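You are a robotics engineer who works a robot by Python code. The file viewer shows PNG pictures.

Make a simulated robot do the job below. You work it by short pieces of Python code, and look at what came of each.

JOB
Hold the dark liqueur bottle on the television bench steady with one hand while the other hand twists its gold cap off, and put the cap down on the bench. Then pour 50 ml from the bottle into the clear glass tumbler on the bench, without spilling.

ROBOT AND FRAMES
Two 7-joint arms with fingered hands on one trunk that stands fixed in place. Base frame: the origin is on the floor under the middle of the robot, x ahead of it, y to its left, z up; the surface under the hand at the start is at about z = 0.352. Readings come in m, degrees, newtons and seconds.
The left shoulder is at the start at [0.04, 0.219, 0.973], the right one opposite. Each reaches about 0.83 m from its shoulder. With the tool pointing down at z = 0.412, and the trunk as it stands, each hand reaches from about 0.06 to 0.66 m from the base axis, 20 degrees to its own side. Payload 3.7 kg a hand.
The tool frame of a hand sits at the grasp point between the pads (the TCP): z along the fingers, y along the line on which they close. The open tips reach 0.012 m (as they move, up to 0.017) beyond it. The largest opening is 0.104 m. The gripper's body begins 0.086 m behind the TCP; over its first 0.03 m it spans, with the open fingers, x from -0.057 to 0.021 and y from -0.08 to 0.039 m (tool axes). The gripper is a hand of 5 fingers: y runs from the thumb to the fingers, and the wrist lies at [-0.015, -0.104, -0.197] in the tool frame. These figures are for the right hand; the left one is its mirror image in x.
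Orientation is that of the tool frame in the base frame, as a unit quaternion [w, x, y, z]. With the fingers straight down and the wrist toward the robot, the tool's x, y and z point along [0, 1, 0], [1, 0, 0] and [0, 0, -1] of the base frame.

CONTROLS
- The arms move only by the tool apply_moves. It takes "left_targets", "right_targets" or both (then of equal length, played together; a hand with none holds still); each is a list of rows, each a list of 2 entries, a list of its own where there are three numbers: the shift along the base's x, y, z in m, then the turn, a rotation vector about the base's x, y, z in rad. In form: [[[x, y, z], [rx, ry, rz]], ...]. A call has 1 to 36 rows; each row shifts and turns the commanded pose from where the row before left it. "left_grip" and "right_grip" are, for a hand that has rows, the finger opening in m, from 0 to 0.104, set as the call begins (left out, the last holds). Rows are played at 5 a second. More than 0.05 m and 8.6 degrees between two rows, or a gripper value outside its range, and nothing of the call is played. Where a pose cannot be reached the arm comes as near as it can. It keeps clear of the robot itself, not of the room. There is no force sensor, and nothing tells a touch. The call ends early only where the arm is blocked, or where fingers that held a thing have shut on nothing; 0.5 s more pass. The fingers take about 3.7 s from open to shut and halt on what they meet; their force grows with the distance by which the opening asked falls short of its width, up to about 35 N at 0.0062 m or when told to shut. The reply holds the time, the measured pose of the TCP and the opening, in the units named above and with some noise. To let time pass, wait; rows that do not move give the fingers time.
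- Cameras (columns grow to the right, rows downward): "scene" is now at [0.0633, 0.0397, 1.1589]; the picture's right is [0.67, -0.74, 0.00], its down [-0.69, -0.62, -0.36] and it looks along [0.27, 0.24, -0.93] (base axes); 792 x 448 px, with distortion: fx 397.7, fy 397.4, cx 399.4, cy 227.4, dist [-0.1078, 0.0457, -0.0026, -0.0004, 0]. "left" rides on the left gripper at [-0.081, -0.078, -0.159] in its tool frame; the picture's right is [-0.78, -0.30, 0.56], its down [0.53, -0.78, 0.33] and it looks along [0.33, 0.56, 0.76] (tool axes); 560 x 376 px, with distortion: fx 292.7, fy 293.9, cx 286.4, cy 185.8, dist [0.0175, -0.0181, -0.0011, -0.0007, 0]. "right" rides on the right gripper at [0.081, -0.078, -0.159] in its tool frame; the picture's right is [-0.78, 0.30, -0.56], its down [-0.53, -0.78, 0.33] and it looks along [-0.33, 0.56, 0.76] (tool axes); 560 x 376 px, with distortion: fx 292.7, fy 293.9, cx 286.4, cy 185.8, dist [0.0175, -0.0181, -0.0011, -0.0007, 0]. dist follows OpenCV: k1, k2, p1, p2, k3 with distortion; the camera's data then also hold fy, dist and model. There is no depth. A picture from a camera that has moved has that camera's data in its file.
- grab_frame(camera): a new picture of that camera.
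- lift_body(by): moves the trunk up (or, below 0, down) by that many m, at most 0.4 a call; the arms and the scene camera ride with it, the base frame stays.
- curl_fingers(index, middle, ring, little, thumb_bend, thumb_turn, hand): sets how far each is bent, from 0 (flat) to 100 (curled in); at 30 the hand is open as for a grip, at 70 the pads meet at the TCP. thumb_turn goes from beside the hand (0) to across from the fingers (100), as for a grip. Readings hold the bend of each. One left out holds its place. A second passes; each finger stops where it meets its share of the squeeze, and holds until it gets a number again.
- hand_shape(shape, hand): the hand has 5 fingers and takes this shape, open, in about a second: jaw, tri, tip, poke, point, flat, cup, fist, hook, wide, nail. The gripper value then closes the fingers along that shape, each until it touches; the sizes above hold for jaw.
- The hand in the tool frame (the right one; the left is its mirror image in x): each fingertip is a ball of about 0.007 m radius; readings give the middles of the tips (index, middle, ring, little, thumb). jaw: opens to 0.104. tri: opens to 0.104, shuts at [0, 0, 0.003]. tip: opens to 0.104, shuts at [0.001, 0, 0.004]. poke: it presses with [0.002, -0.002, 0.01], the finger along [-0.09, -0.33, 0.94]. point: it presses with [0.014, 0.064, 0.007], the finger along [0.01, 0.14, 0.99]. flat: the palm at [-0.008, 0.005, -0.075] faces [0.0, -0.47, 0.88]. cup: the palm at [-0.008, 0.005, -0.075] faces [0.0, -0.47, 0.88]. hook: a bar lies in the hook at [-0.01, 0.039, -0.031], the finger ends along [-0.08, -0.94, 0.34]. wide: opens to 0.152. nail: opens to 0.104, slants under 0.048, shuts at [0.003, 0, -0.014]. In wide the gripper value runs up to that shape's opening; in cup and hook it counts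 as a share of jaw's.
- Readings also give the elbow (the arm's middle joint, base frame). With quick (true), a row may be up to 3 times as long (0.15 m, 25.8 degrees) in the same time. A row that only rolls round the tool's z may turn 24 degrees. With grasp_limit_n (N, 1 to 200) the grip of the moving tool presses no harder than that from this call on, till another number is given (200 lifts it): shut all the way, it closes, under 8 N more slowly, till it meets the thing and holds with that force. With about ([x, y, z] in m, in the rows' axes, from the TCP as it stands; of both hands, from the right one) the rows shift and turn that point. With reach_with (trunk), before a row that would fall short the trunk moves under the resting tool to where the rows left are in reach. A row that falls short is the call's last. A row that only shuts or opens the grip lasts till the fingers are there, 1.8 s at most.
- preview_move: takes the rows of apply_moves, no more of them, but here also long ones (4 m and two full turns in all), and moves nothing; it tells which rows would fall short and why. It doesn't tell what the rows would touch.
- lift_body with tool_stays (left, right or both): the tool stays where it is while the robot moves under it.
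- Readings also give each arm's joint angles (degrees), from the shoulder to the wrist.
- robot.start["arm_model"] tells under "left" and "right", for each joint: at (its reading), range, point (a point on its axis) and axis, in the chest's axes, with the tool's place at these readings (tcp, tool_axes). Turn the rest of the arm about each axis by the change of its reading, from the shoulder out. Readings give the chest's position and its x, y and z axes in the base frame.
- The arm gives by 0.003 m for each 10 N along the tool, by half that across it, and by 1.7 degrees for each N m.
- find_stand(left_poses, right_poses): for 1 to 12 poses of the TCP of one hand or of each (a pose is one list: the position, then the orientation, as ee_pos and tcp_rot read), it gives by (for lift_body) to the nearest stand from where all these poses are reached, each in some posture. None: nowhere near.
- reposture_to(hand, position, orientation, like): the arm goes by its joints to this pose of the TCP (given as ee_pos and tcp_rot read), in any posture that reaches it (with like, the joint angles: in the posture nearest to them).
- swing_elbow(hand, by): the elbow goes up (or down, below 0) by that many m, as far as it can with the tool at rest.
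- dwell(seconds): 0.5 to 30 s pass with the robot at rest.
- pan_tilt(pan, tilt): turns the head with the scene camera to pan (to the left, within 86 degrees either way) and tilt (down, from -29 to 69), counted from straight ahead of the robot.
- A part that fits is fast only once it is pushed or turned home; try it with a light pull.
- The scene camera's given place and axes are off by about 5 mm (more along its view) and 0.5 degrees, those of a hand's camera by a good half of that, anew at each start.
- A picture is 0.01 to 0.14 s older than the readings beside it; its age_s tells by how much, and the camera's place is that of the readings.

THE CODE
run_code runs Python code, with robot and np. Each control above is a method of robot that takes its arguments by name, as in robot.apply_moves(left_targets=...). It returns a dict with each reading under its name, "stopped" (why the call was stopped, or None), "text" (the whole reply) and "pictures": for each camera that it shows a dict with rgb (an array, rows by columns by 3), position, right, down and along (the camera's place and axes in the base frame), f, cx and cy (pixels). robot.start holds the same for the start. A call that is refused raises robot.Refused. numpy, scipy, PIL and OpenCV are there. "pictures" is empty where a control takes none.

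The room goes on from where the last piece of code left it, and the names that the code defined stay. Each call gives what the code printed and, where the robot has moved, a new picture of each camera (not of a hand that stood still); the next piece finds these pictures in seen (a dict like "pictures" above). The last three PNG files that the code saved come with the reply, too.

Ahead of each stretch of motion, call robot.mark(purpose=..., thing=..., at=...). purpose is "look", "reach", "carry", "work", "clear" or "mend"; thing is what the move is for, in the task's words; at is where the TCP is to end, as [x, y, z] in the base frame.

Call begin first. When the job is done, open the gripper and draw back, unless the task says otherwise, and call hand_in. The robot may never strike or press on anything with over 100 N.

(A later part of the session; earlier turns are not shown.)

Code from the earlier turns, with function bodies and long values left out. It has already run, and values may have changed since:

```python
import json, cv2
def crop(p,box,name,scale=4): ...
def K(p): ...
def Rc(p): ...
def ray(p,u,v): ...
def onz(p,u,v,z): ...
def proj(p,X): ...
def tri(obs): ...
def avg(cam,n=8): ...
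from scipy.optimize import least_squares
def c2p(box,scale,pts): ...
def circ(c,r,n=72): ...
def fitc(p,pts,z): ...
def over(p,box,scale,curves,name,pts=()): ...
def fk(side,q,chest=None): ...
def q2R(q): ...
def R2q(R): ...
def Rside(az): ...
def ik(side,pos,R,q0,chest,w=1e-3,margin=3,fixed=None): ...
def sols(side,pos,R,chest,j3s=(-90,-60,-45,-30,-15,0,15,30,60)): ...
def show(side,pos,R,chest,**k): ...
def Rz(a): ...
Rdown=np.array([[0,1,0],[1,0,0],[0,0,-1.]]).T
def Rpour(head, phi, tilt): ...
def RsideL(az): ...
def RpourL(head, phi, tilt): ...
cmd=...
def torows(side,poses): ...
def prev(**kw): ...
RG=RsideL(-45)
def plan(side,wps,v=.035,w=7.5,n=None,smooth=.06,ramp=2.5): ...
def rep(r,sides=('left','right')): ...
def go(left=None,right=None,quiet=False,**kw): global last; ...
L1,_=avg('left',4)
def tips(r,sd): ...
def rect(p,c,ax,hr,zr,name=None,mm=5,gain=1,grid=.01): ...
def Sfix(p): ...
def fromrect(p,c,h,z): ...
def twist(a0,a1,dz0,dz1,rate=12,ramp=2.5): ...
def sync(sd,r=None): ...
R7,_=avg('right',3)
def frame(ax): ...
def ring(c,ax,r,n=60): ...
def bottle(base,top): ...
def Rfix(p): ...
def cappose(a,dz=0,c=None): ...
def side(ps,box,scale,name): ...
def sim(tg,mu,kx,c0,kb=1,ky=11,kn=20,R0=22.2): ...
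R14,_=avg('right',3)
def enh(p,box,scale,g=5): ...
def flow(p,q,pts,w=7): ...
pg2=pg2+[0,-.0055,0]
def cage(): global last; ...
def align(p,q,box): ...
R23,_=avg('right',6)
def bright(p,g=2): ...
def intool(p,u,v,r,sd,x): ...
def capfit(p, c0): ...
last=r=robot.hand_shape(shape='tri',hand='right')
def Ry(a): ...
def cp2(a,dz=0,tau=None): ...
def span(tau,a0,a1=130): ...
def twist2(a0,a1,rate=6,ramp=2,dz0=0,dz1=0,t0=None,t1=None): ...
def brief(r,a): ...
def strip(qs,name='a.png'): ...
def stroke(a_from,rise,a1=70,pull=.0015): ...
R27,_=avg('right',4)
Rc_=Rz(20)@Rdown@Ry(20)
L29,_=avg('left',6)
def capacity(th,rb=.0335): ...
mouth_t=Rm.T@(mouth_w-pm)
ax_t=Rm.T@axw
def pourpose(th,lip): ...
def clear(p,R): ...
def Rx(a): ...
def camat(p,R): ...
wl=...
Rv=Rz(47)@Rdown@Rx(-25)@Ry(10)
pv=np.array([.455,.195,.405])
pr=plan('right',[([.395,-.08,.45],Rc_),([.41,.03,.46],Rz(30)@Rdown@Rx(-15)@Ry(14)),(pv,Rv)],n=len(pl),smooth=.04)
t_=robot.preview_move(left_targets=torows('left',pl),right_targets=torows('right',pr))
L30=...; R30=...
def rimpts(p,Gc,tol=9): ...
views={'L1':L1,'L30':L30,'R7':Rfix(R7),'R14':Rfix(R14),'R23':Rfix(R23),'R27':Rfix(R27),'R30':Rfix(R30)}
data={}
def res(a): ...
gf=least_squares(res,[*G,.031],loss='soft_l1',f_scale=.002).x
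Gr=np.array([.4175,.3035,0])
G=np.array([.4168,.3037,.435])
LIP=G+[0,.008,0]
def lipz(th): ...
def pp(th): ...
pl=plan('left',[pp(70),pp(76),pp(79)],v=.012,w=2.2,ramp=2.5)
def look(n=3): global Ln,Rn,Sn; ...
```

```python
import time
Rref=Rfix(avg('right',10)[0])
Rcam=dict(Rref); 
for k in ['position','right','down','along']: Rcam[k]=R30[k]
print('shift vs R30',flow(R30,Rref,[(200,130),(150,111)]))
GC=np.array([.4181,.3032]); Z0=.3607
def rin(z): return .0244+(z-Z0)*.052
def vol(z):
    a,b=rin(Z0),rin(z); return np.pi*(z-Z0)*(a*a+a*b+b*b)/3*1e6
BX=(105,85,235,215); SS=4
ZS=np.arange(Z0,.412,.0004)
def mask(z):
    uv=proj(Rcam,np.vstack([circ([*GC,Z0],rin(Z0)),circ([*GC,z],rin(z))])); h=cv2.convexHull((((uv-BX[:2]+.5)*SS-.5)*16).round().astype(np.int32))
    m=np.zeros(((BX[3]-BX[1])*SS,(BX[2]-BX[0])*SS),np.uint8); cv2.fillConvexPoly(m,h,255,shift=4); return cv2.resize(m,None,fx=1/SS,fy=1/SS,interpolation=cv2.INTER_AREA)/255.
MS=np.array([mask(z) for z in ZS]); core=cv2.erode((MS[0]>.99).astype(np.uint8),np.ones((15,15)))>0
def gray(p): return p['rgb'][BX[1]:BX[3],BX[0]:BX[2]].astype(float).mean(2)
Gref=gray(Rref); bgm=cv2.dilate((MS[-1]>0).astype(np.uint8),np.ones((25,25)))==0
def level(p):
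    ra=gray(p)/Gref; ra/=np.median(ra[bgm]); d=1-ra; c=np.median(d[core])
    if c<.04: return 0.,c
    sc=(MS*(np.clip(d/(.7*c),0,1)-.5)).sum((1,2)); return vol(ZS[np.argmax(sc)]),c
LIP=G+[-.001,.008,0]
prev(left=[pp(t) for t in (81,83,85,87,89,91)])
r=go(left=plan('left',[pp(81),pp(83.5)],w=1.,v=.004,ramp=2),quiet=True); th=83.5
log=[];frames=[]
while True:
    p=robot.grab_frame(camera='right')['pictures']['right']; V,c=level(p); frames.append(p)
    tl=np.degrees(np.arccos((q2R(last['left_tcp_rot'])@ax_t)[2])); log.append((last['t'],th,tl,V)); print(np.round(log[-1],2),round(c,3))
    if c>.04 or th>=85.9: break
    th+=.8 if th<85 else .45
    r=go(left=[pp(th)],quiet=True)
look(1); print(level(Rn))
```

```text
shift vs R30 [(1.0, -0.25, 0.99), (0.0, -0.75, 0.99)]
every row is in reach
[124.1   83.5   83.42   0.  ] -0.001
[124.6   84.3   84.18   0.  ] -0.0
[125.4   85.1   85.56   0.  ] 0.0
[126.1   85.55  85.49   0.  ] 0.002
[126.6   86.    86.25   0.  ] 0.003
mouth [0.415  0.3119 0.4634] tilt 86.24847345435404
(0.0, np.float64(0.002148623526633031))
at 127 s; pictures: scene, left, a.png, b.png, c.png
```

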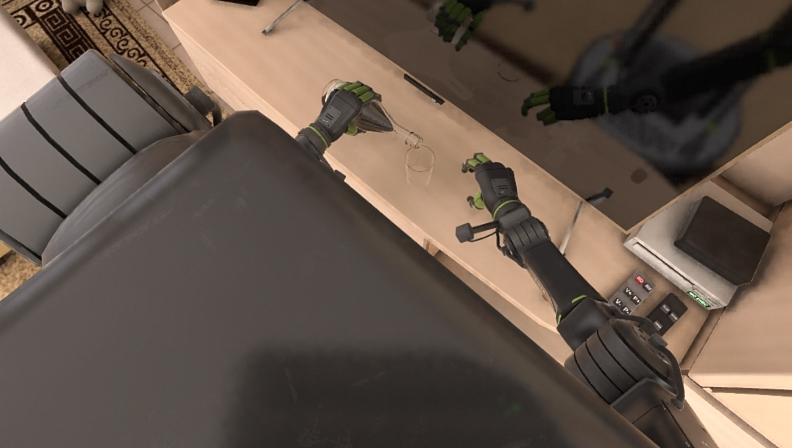

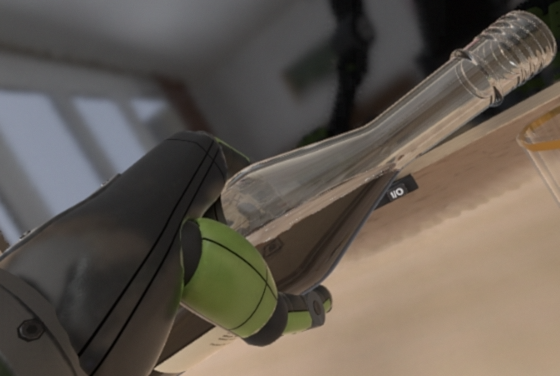

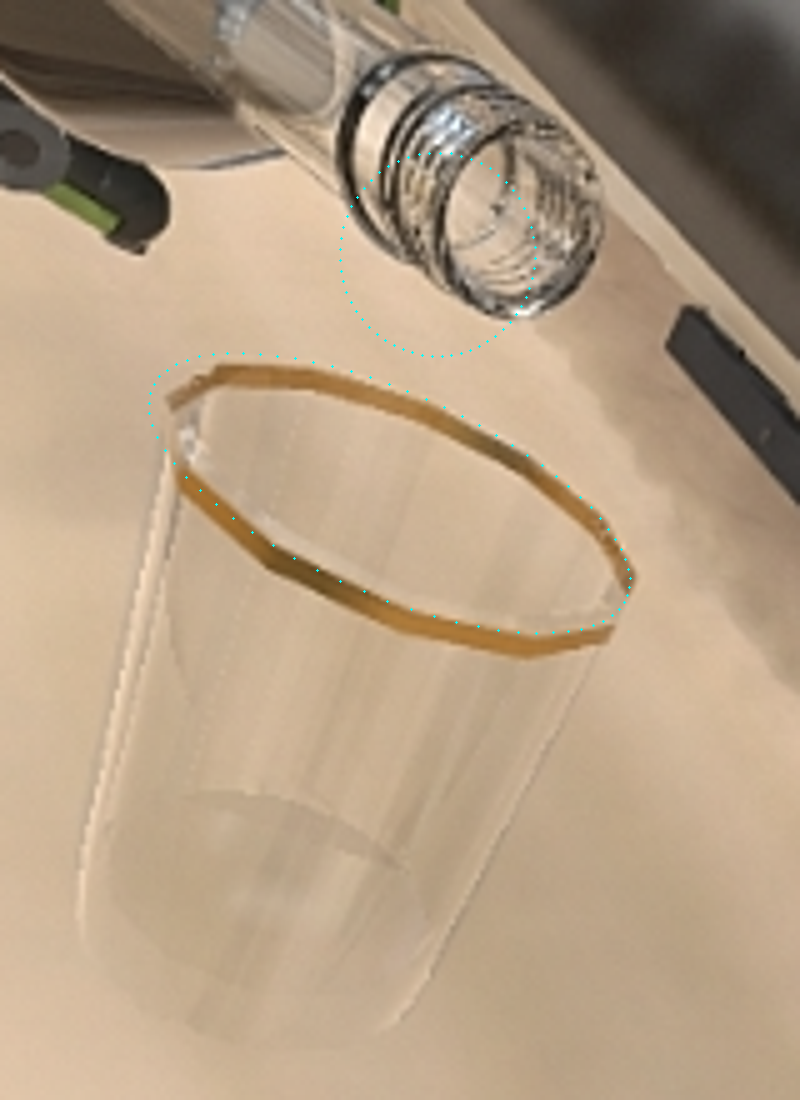

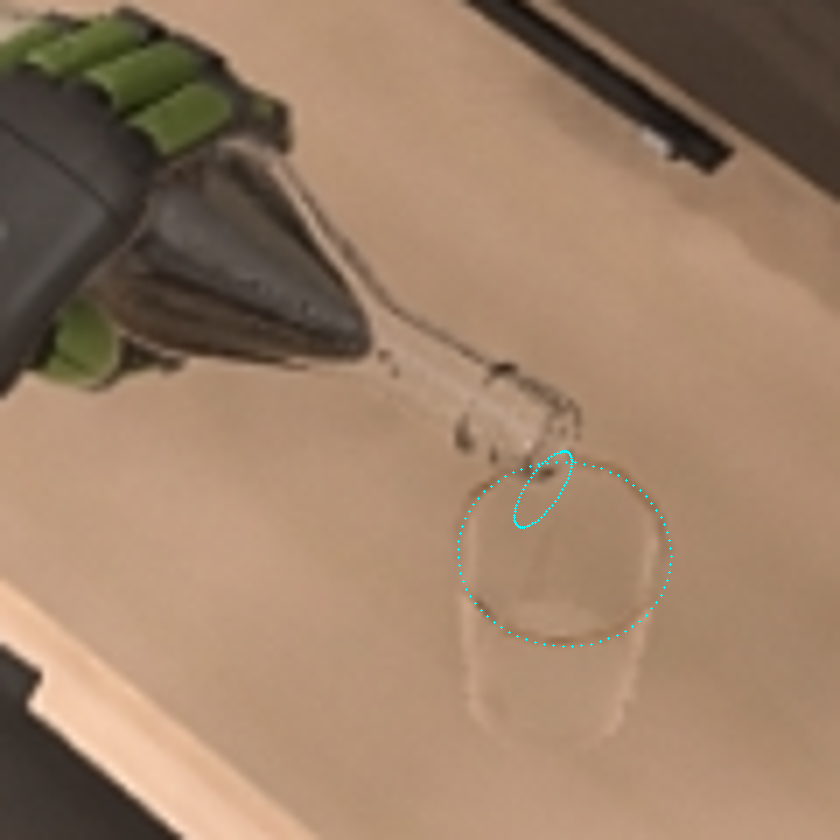

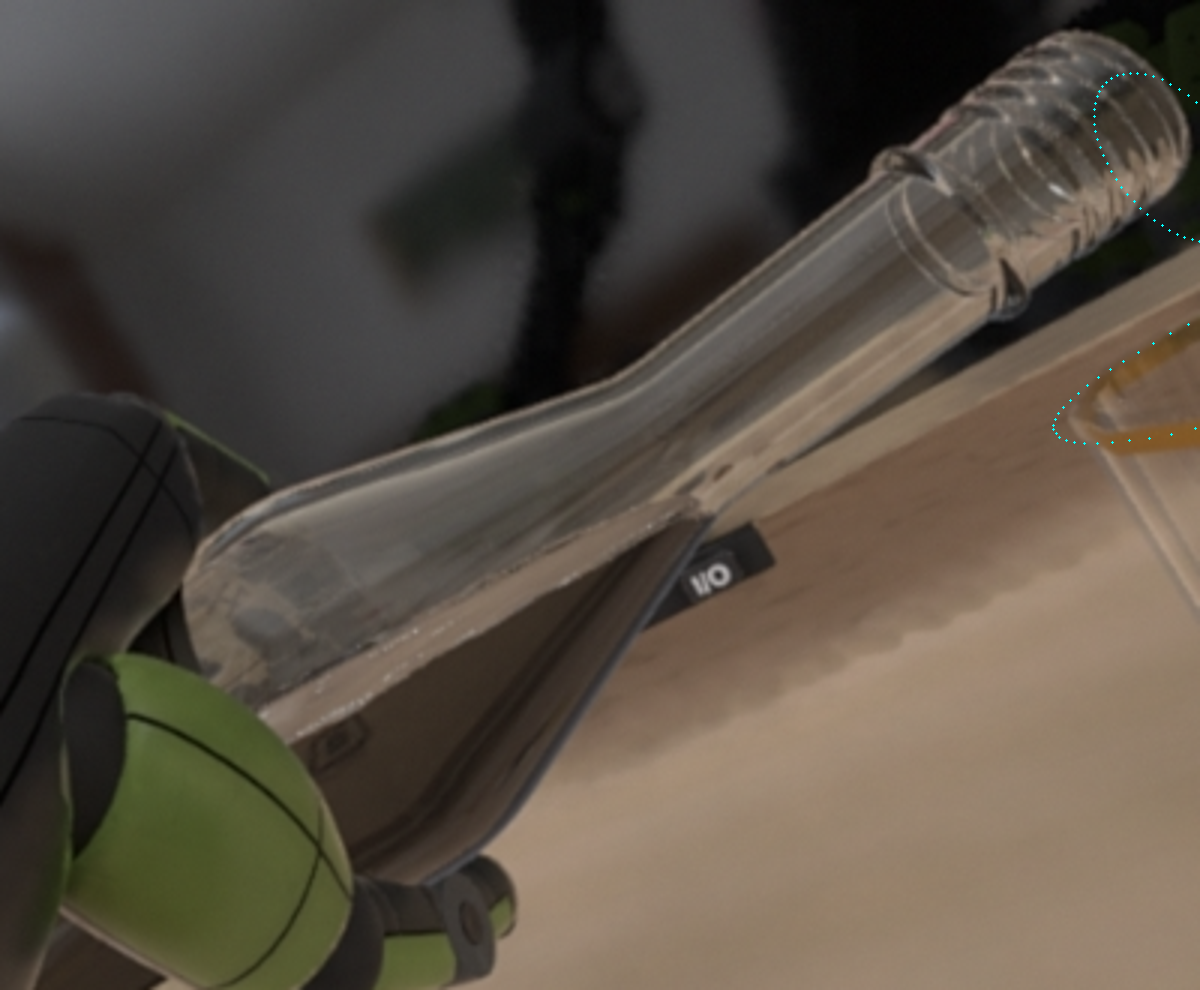

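```python
rep(last); print(last['left_fingertips'])
side([Rref]+frames+[Rn],(100,0,240,80),2,'a.png')
R31,L31,S31=Rn,Ln,Sn
print(flow(frames[0],frames[1],[(200,45)],w=12) if 0 else '')
last=r=robot.dwell(seconds=1.0); rep(r,['left']); print(r['left_fingertips'])
R32,_=avg('right',3); L32,_=avg('left',3); S32,_=avg('scene',3)
print(flow(L31,L32,[(461,54),(497,99),(272,246),(316,308)]))
mo=tri([(Rfix(R31),*c2p((100,0),5,[(520,218)])[0]),(Sfix(S31),*c2p((340,80),7,[(556,439)])[0])]); print(mo)
side([L30,L32],(140,120,360,376),4,'b.png')
```

```text
t 126.6 stopped None chest [0.0014, 0.0024, 0.9775]
left [0.4433, 0.4608, 0.438] err mm [-1.1 -0.4 -0.2] deg [ 0.41 -0.02  0.11] gap 0.0381 bend [59.0, 66.0, 62.0, 54.0, 50.0, 98.0] q [5.8, 15.9, 38.7, 34.1, 131.8, -59.6, -135.8] elb [0.0866, 0.3161, 0.6759]
right [0.4543, 0.1957, 0.4069] err mm [-0.7  0.7  1.9] deg [ 0.32  0.46 -0.4 ] gap 0.0486 bend [52.0, 52.0, 95.0, 96.0, 51.0, 100.0] q [36.5, -13.2, -88.3, 23.4, -150.8, -13.2, -151.3] elb [0.2211, -0.1282, 0.7292]
left joints allow a turn about the tool's z of : [30.0, -120.0]
[[-0.0011, 0.022, 0.002], [0.0114, 0.0131, 0.0042], [0.0284, 0.0186, -0.0002], [0.0433, 0.0294, -0.0118], [-0.0038, -0.0372, 0.0015]]

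t 128.2 stopped None chest [0.0015, 0.0025, 0.9775]
left [0.4433, 0.461, 0.4378] err mm [-1.1 -0.2 -0.4] deg [ 0.41 -0.02  0.11] gap 0.0381 bend [59.0, 66.0, 62.0, 54.0, 50.0, 98.0] q [5.8, 15.9, 38.8, 34.0, 131.9, -59.6, -135.8] elb [0.0866, 0.3161, 0.6759]
[[-0.0011, 0.022, 0.002], [0.0114, 0.0131, 0.0042], [0.0284, 0.0186, -0.0002], [0.0433, 0.0294, -0.0118], [-0.0038, -0.0372, 0.0015]]
[(0.0, 0.0, 1.0), (0.0, 0.0, 1.0), (0.0, -0.5, 0.99), (0.0, 0.0, 0.99)]
(array([0.4268, 0.3181, 0.4699]), [array([0.5, 0.1]), array([-0.1,  0.1])])
at 128 s; pictures: scene, a.png, b.png
```

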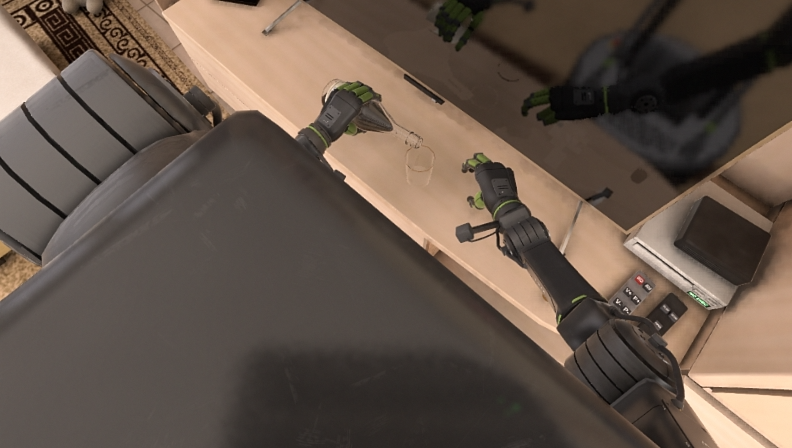

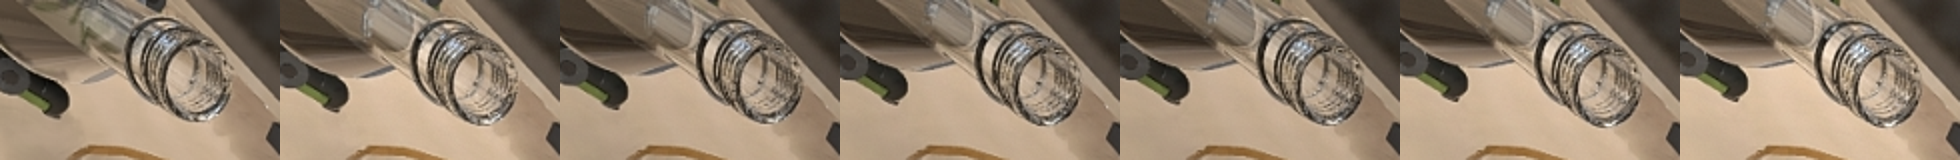

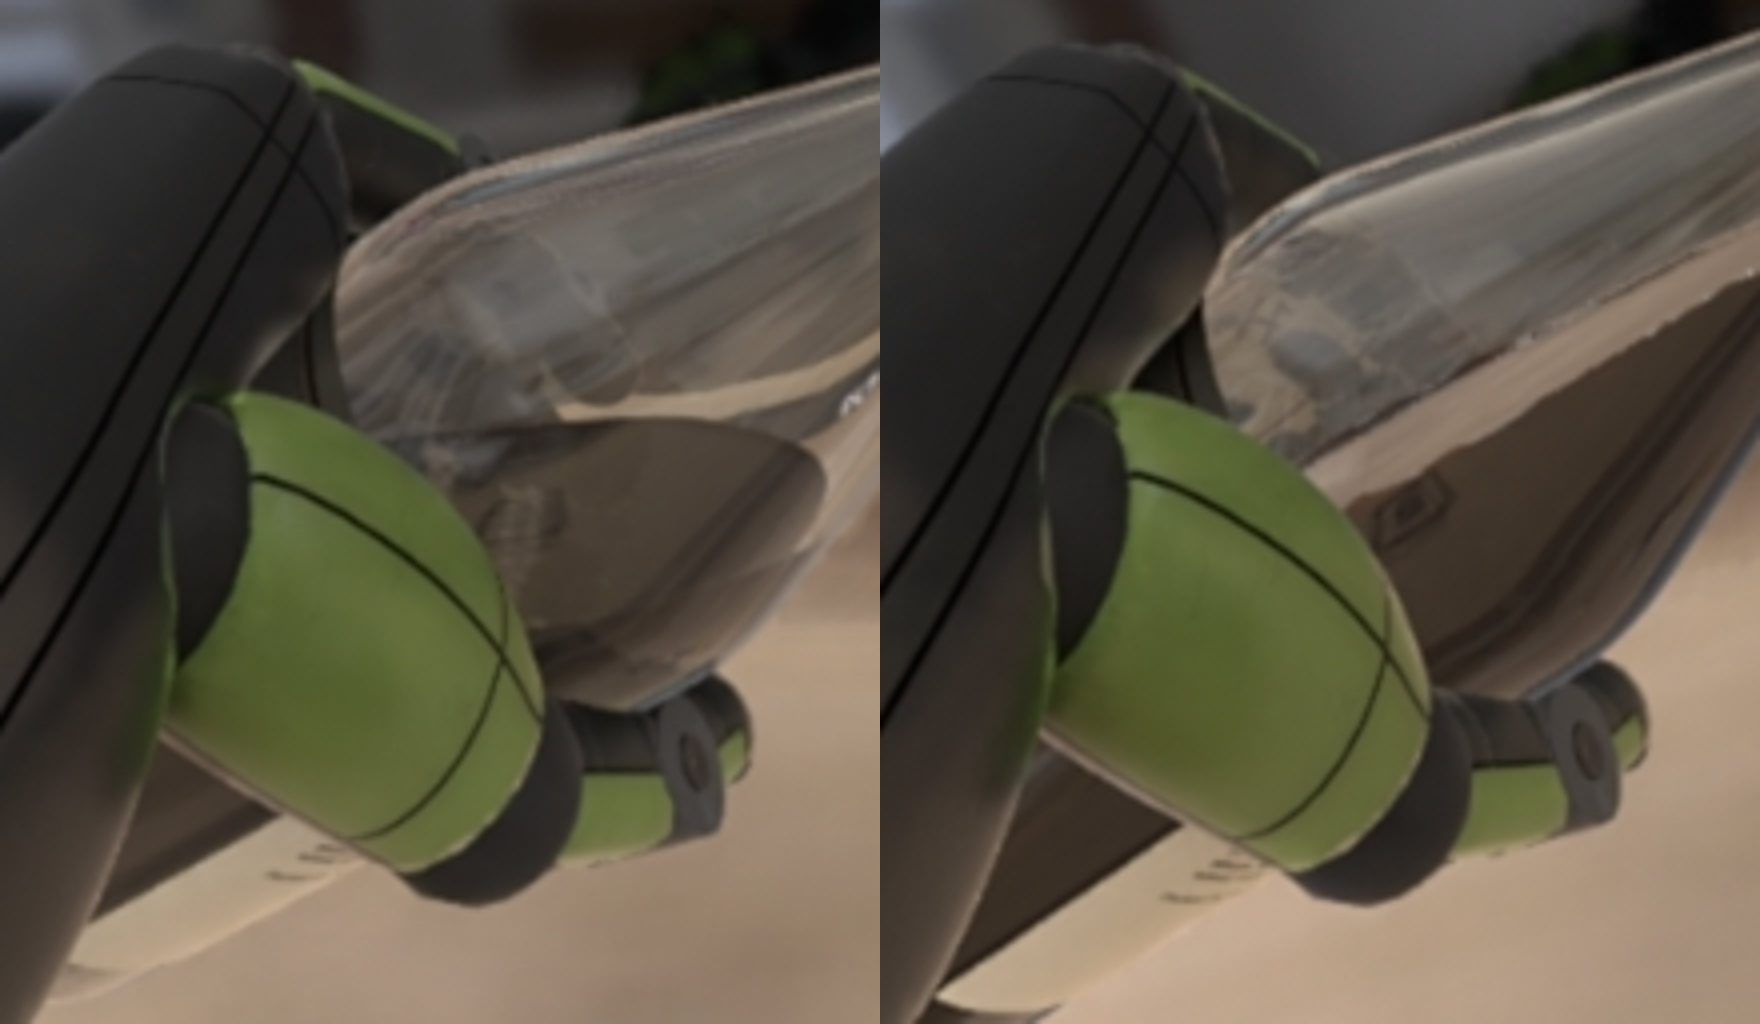

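```python
print(tri([(Rfix(R31),*c2p((100,0),5,[(520,218)])[0]),(Sfix(S31),*c2p((340,80),7,[(556,439)])[0]),(L31,531.7,36)]))
mouth_t0,ax_t0=mouth_t.copy(),ax_t.copy()
p,R=cmd['left']; mw=np.array([.4262,.3165,.470])
mouth_t=R.T@(mw-p); piv=np.array([0,-.0045,-.0325]); ax_t=(mouth_t-piv)/np.linalg.norm(mouth_t-piv); print(mouth_t,ax_t,np.degrees(np.arccos((R@ax_t)[2])))
LIP=np.array([.418,.3105,.4515])
def pp(th): return pourpose(th,LIP)
print([clear(*pp(t)) for t in (86.5,88,91)]); prev(left=[pp(t) for t in (86.5,88,90,92,94)])
def shift():
    l=robot.grab_frame(camera='left')['pictures']['left']; f=flow(L32,l,[(461,54),(497,99)]); return max(np.hypot(*x[:2]) for x in f)
th=87.; r=go(left=plan('left',[pp(th)],n=6),quiet=True)
log=[];frames=[]
while True:
    p=robot.grab_frame(camera='right')['pictures']['right']; V,c=level(p); frames.append(p); sh=shift()
    tl=np.degrees(np.arccos((q2R(last['left_tcp_rot'])@ax_t)[2])); log.append((last['t'],th,tl,V)); print(np.round(log[-1],2),round(c,3),'shift',round(sh,1))
    if c>.04 or th>=88.7 or sh>4: break
    th+=.6
    r=go(left=[pp(th)],quiet=True)
look(1); print(level(Rn))
```

```text
(array([0.4235, 0.3131, 0.4728]), [array([ 0.4, -2.3]), array([0.7, 1.7]), array([-8.5,  3.6])])
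[-0.1466  0.0063 -0.0275] [-0.9967  0.0733  0.0337] 83.8163316289875
[(np.float64(0.01), np.float64(0.04)), (np.float64(0.011), np.float64(0.044)), (np.float64(0.012), np.float64(0.052))]
every row is in reach
[129.4   87.    85.07   0.  ] 0.006 shift 1.0
[130.2   87.6   86.06   0.  ] 0.004 shift 1.3
[130.8   88.2   86.42   0.  ] 0.005 shift 1.0
[131.4   88.8   87.04   0.  ] 0.002 shift 1.3
mouth [0.4175 0.3108 0.4609] tilt 87.03965799112785
(0.0, np.float64(0.0028094900967181036))
at 132 s; pictures: scene, left, a.png, b.png, c.png
```

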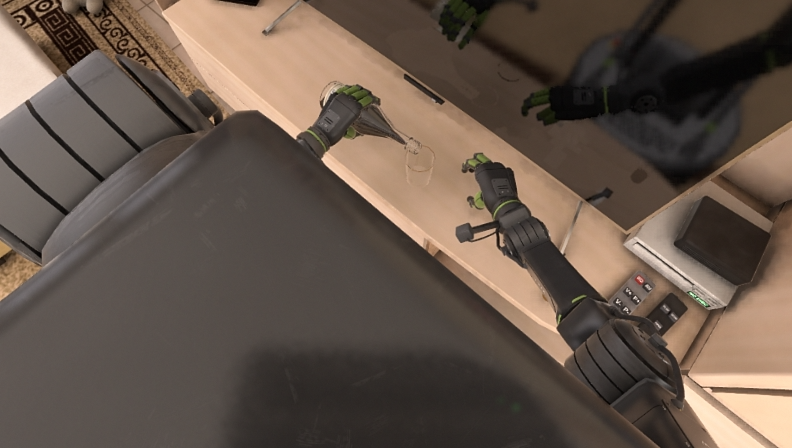

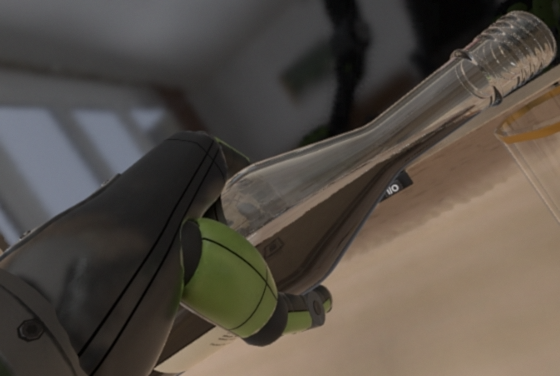

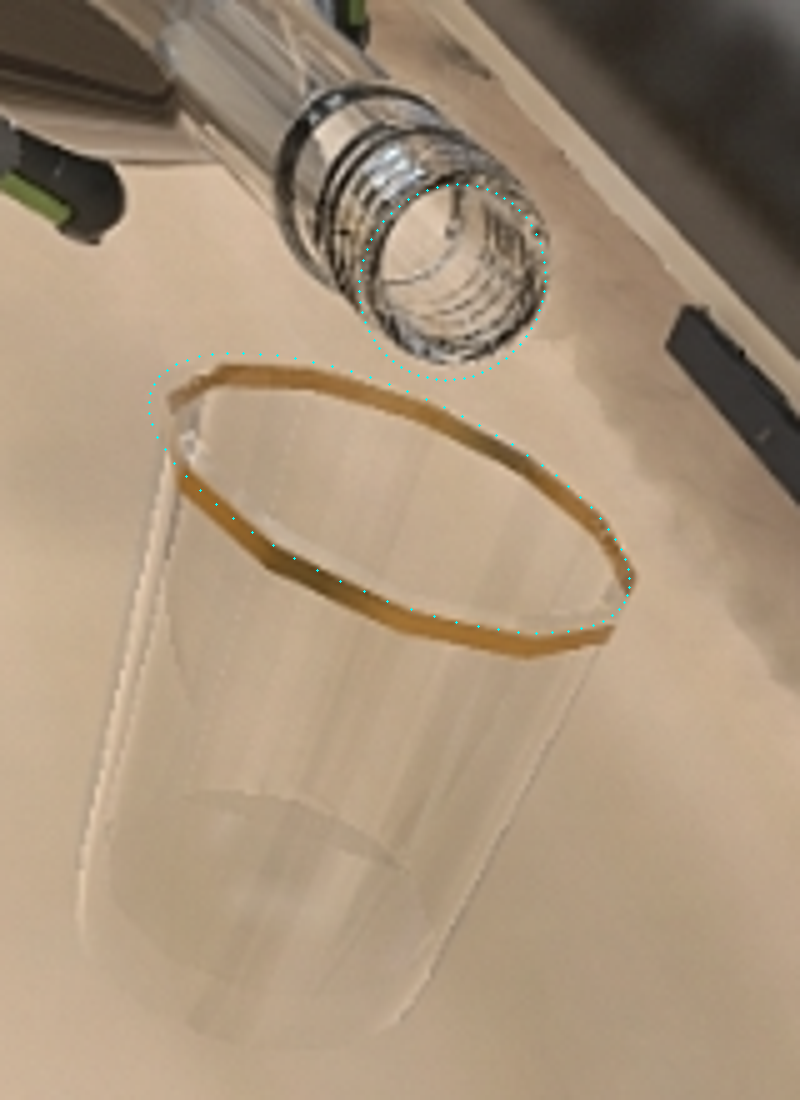

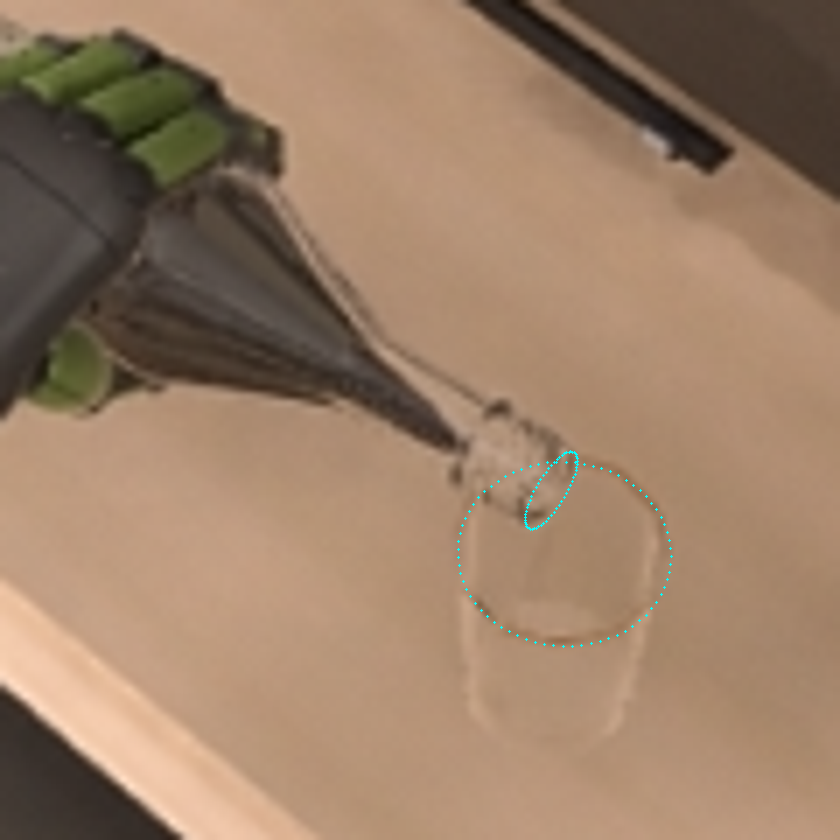

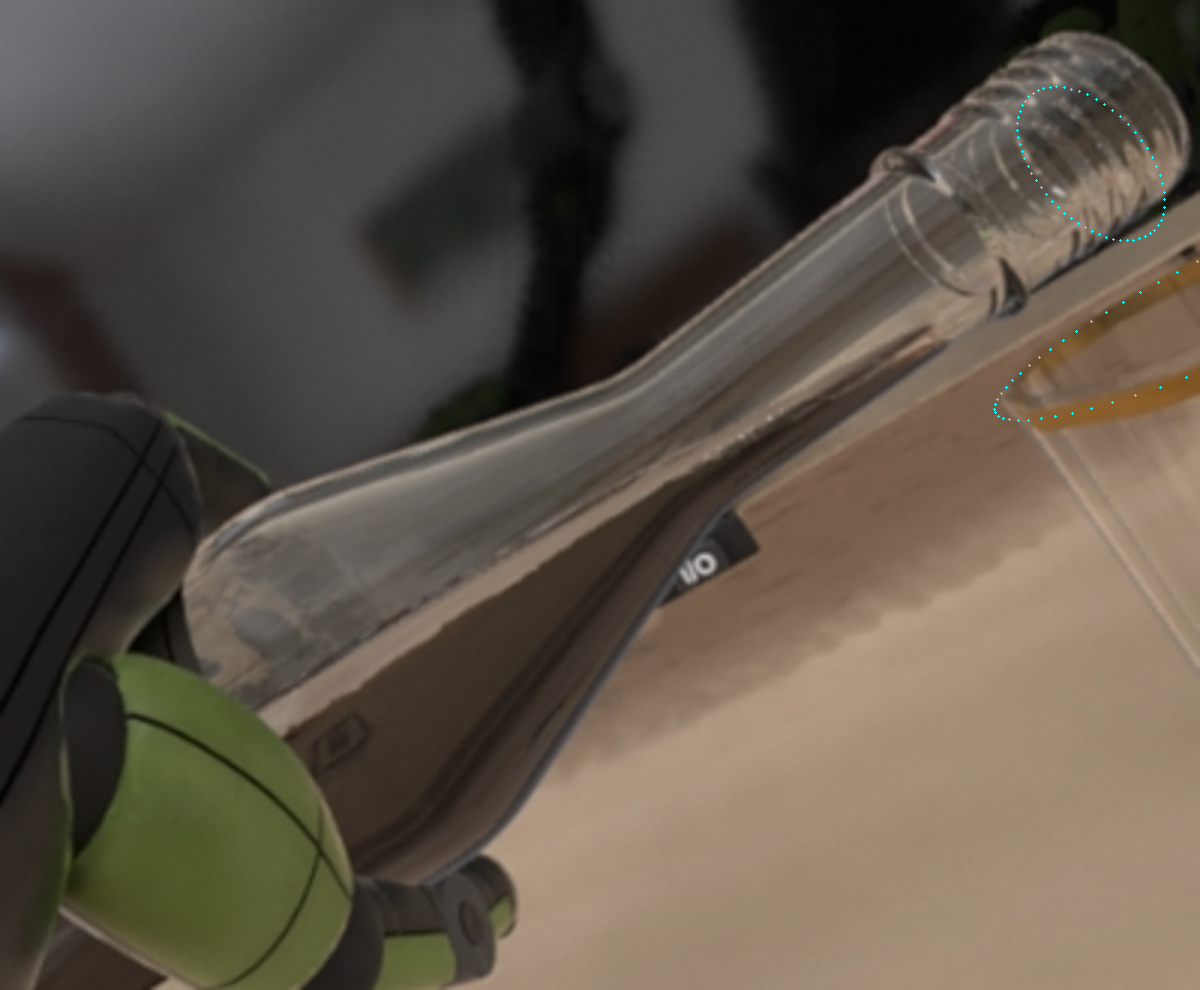

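```python
while True:
    th+=.5
    r=go(left=[pp(th)],quiet=True)
    p=robot.grab_frame(camera='right')['pictures']['right']; V,c=level(p); frames.append(p); sh=shift()
    tl=np.degrees(np.arccos((q2R(last['left_tcp_rot'])@ax_t)[2])); log.append((last['t'],th,tl,V)); print(np.round(log[-1],2),round(c,3),'shift',round(sh,1))
    if c>.04 or th>=90.7 or sh>4: break
look(1); print(level(Rn))
```

```text
[132.5   89.3   87.33   0.  ] 0.003 shift 2.3
[133.    89.8   87.87   0.  ] 0.002 shift 9.3
mouth [0.4184 0.3122 0.4619] tilt 87.8670615906979
(0.0, np.float64(0.0014236203679018344))
at 133 s; pictures: scene, a.png, b.png, c.png
```

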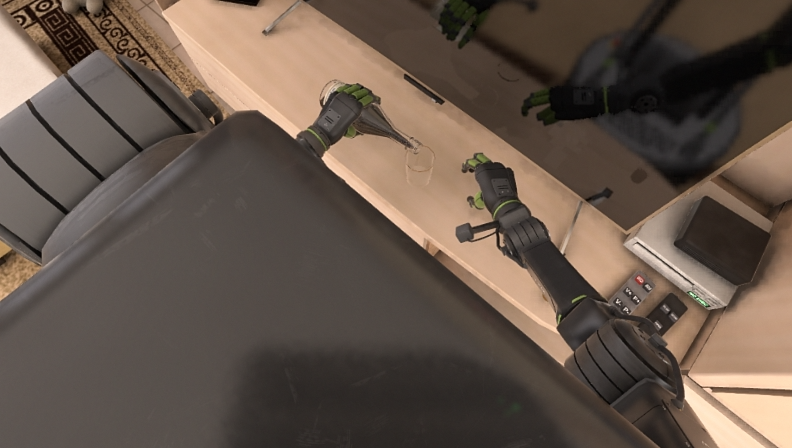

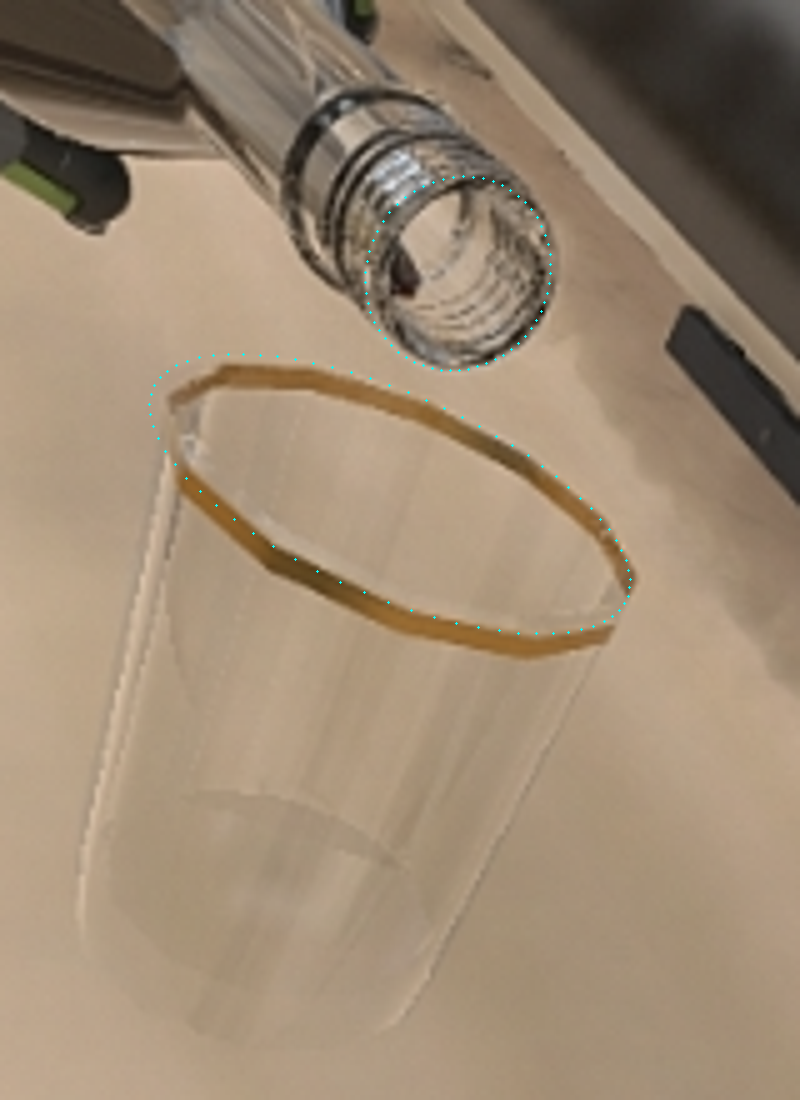

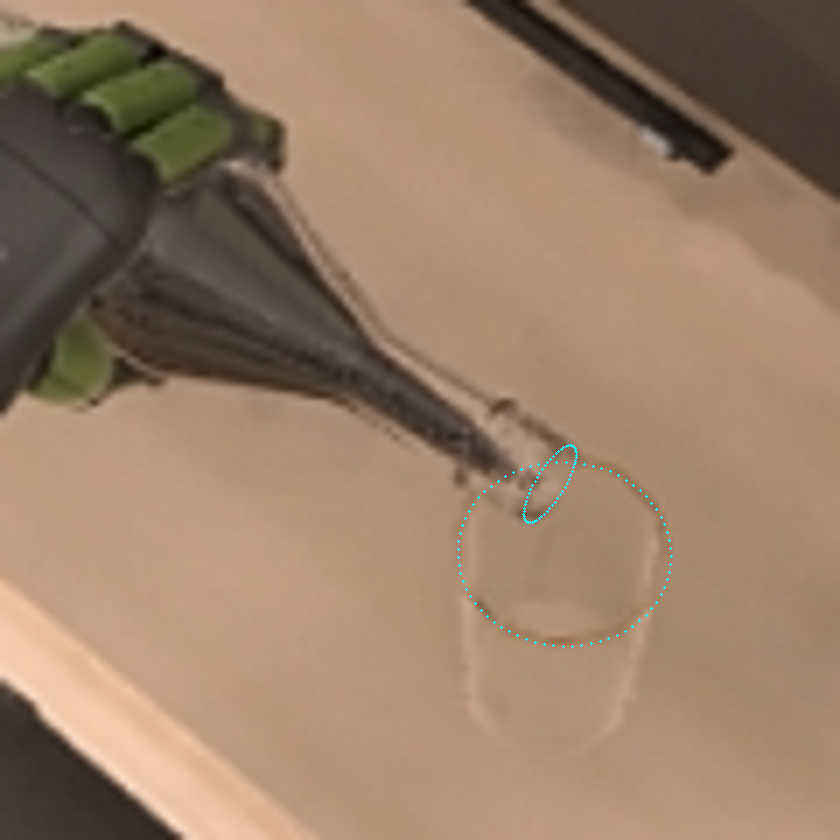

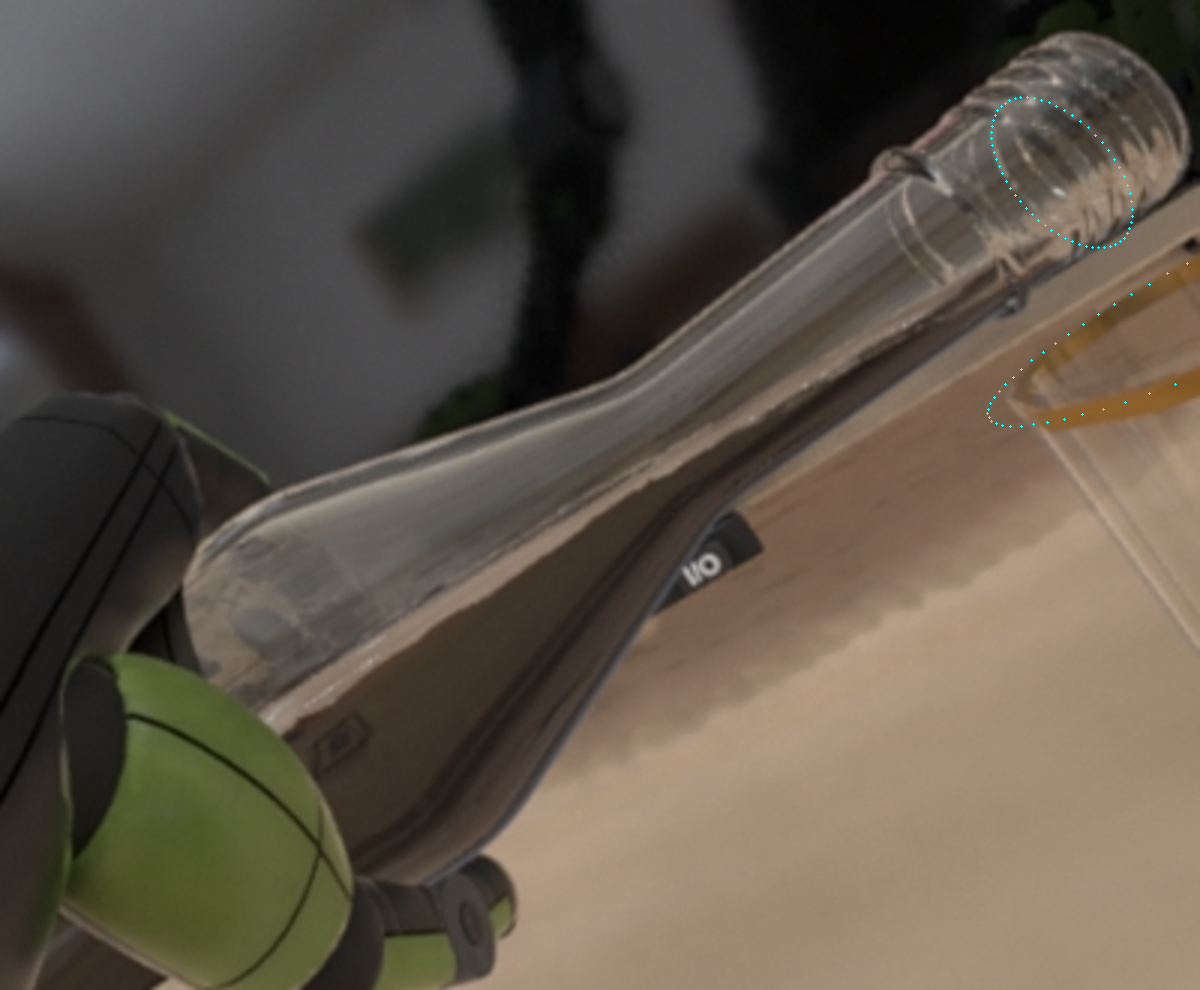

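```python
def shift():
    l=robot.grab_frame(camera='left')['pictures']['left']; f=flow(L32,l,[(461,54)]); return max(np.hypot(*x[:2]) for x in f)
while True:
    th+=.45
    r=go(left=[pp(th)],quiet=True)
    p=robot.grab_frame(camera='right')['pictures']['right']; V,c=level(p); frames.append(p); sh=shift()
    tl=np.degrees(np.arccos((q2R(last['left_tcp_rot'])@ax_t)[2])); log.append((last['t'],th,tl,V)); print(np.round(log[-1],2),round(c,3),'shift',round(sh,1))
    if c>.04 or th>=91.1 or sh>4: break
look(1); print(level(Rn))
```

```text
[136.3   90.25  88.42   0.  ] 0.119 shift 0.4
mouth [0.4175 0.311  0.4623] tilt 88.41917890669042
(np.float64(0.0), np.float64(0.5499390395965529))
at 137 s; pictures: scene, a.png, b.png, c.png
```

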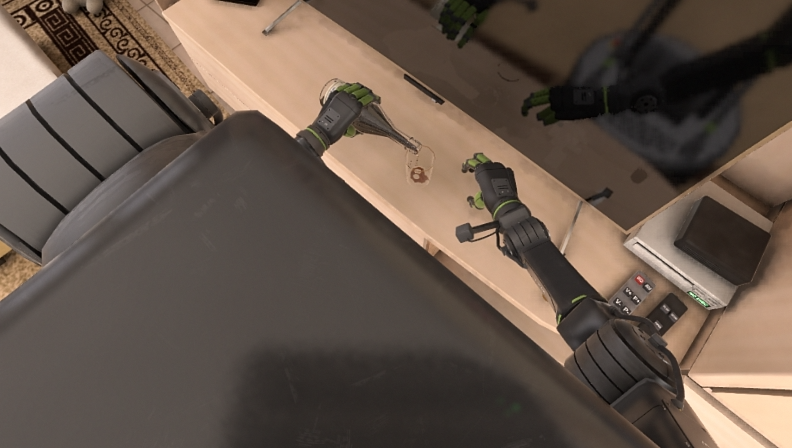

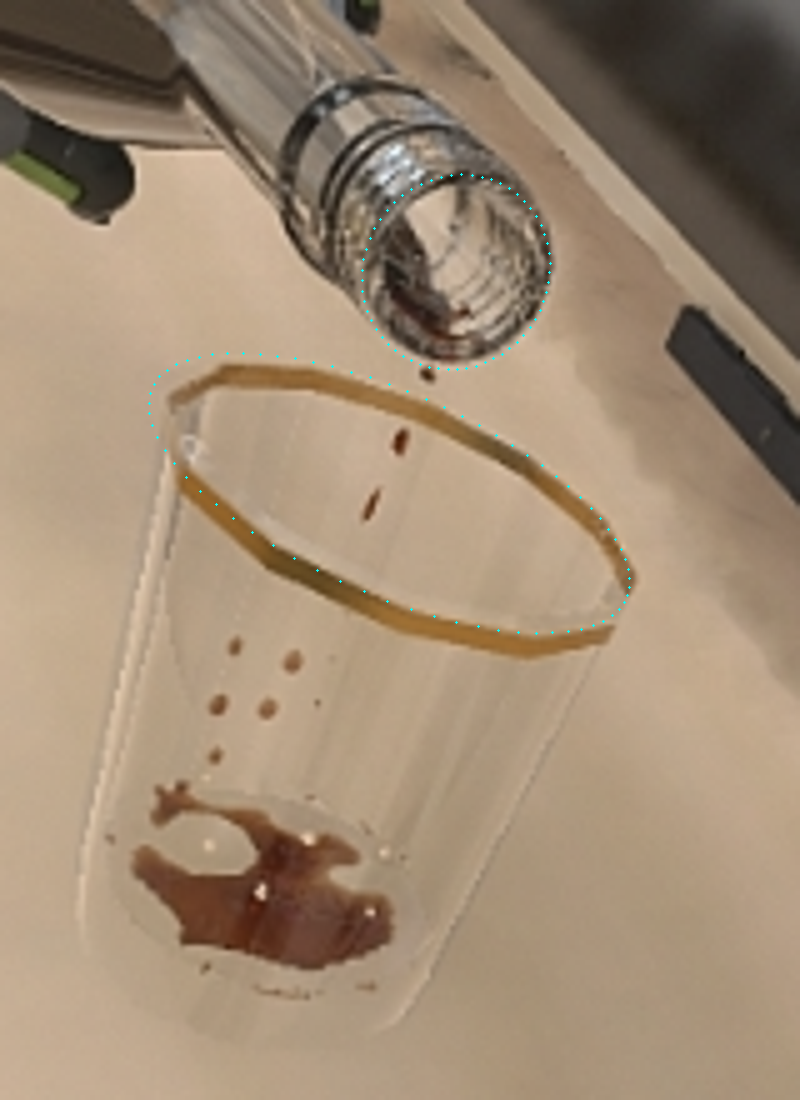

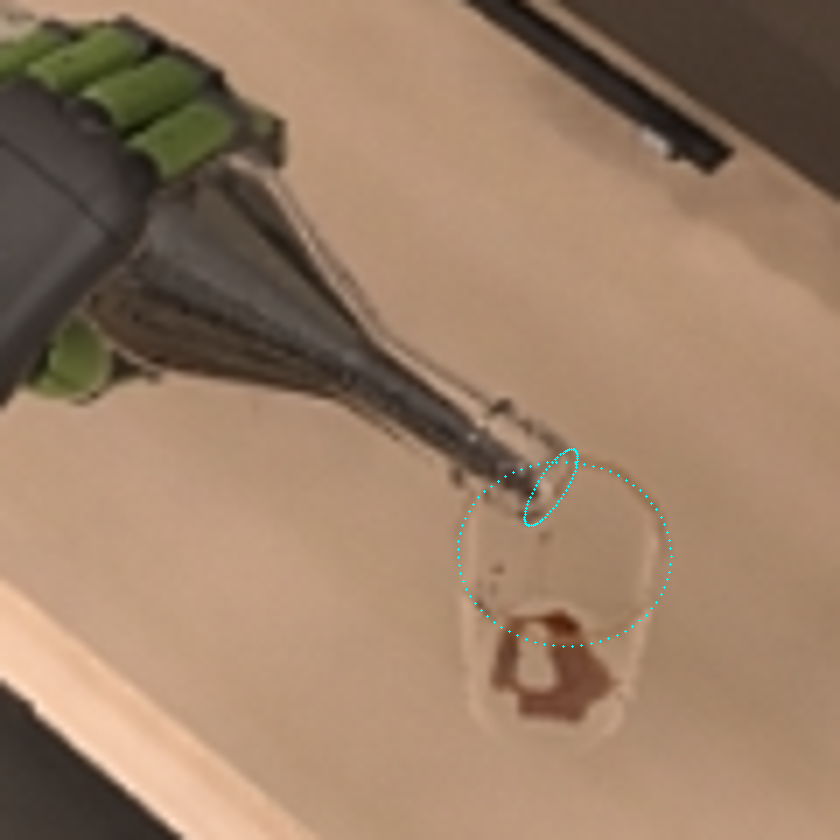

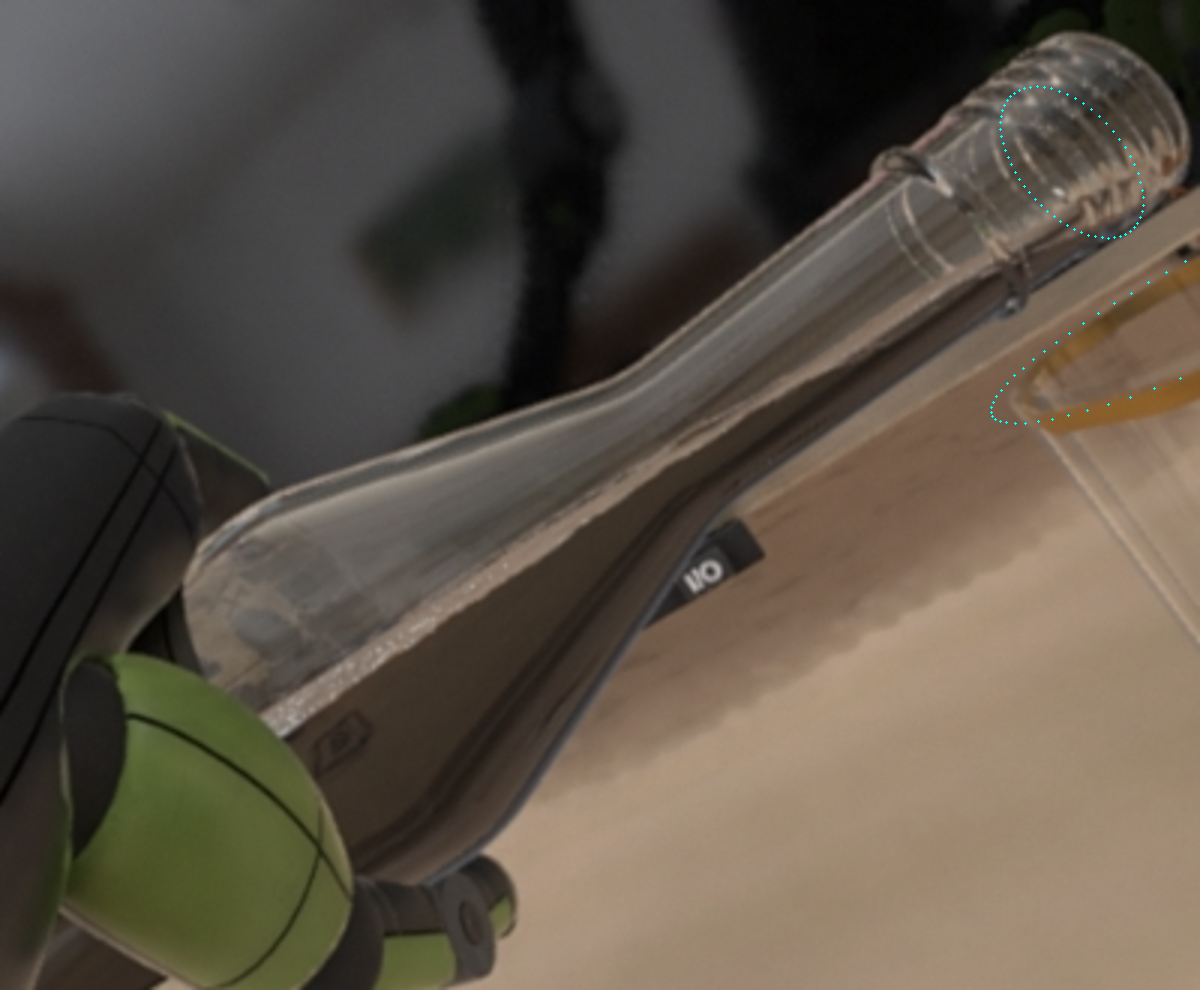

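```python
LIP=np.array([.4185,.3035,.4505]); th+=.6
r=go(left=plan('left',[pp(th)],n=6),quiet=True)
def meas():
    p=robot.grab_frame(camera='right')['pictures']['right']; V,c=level(p); frames.append(p)
    tl=np.degrees(np.arccos((q2R(last['left_tcp_rot'])@ax_t)[2])); log.append((last['t'],th,tl,V))
    q=(log[-1][3]-log[-3][3])/(log[-1][0]-log[-3][0]); print(np.round(log[-1],2),'q',round(q,1),'c',round(c,2)); return V,q
for i in range(14):
    V,q=meas()
    if V>=20: break
    if q<4 and th<92.3: th+=.3
    r=go(left=[pp(th)],quiet=True)
def showlevel(p,name):
    V,c=level(p); z=ZS[np.argmin([abs(vol(z)-V) for z in ZS])]; q=dict(Rcam); q['rgb']=p['rgb']
    over(q,(100,20,240,220),7,[circ([*GC,Z0],rin(Z0)),circ([*GC,z],rin(z))],name); return V,z
print(showlevel(frames[-1],'a.png'))
```

```text
[140.7   90.85  88.99   8.31] q 1.1 c 0.65
[141.1   91.15  89.19  17.55] q 3.7 c 0.65
[141.8   91.45  89.52  21.45] q 12.0 c 0.64
(np.float64(21.45222902845944), np.float64(0.37190000000000034))
at 142 s; pictures: scene, left, a.png
```

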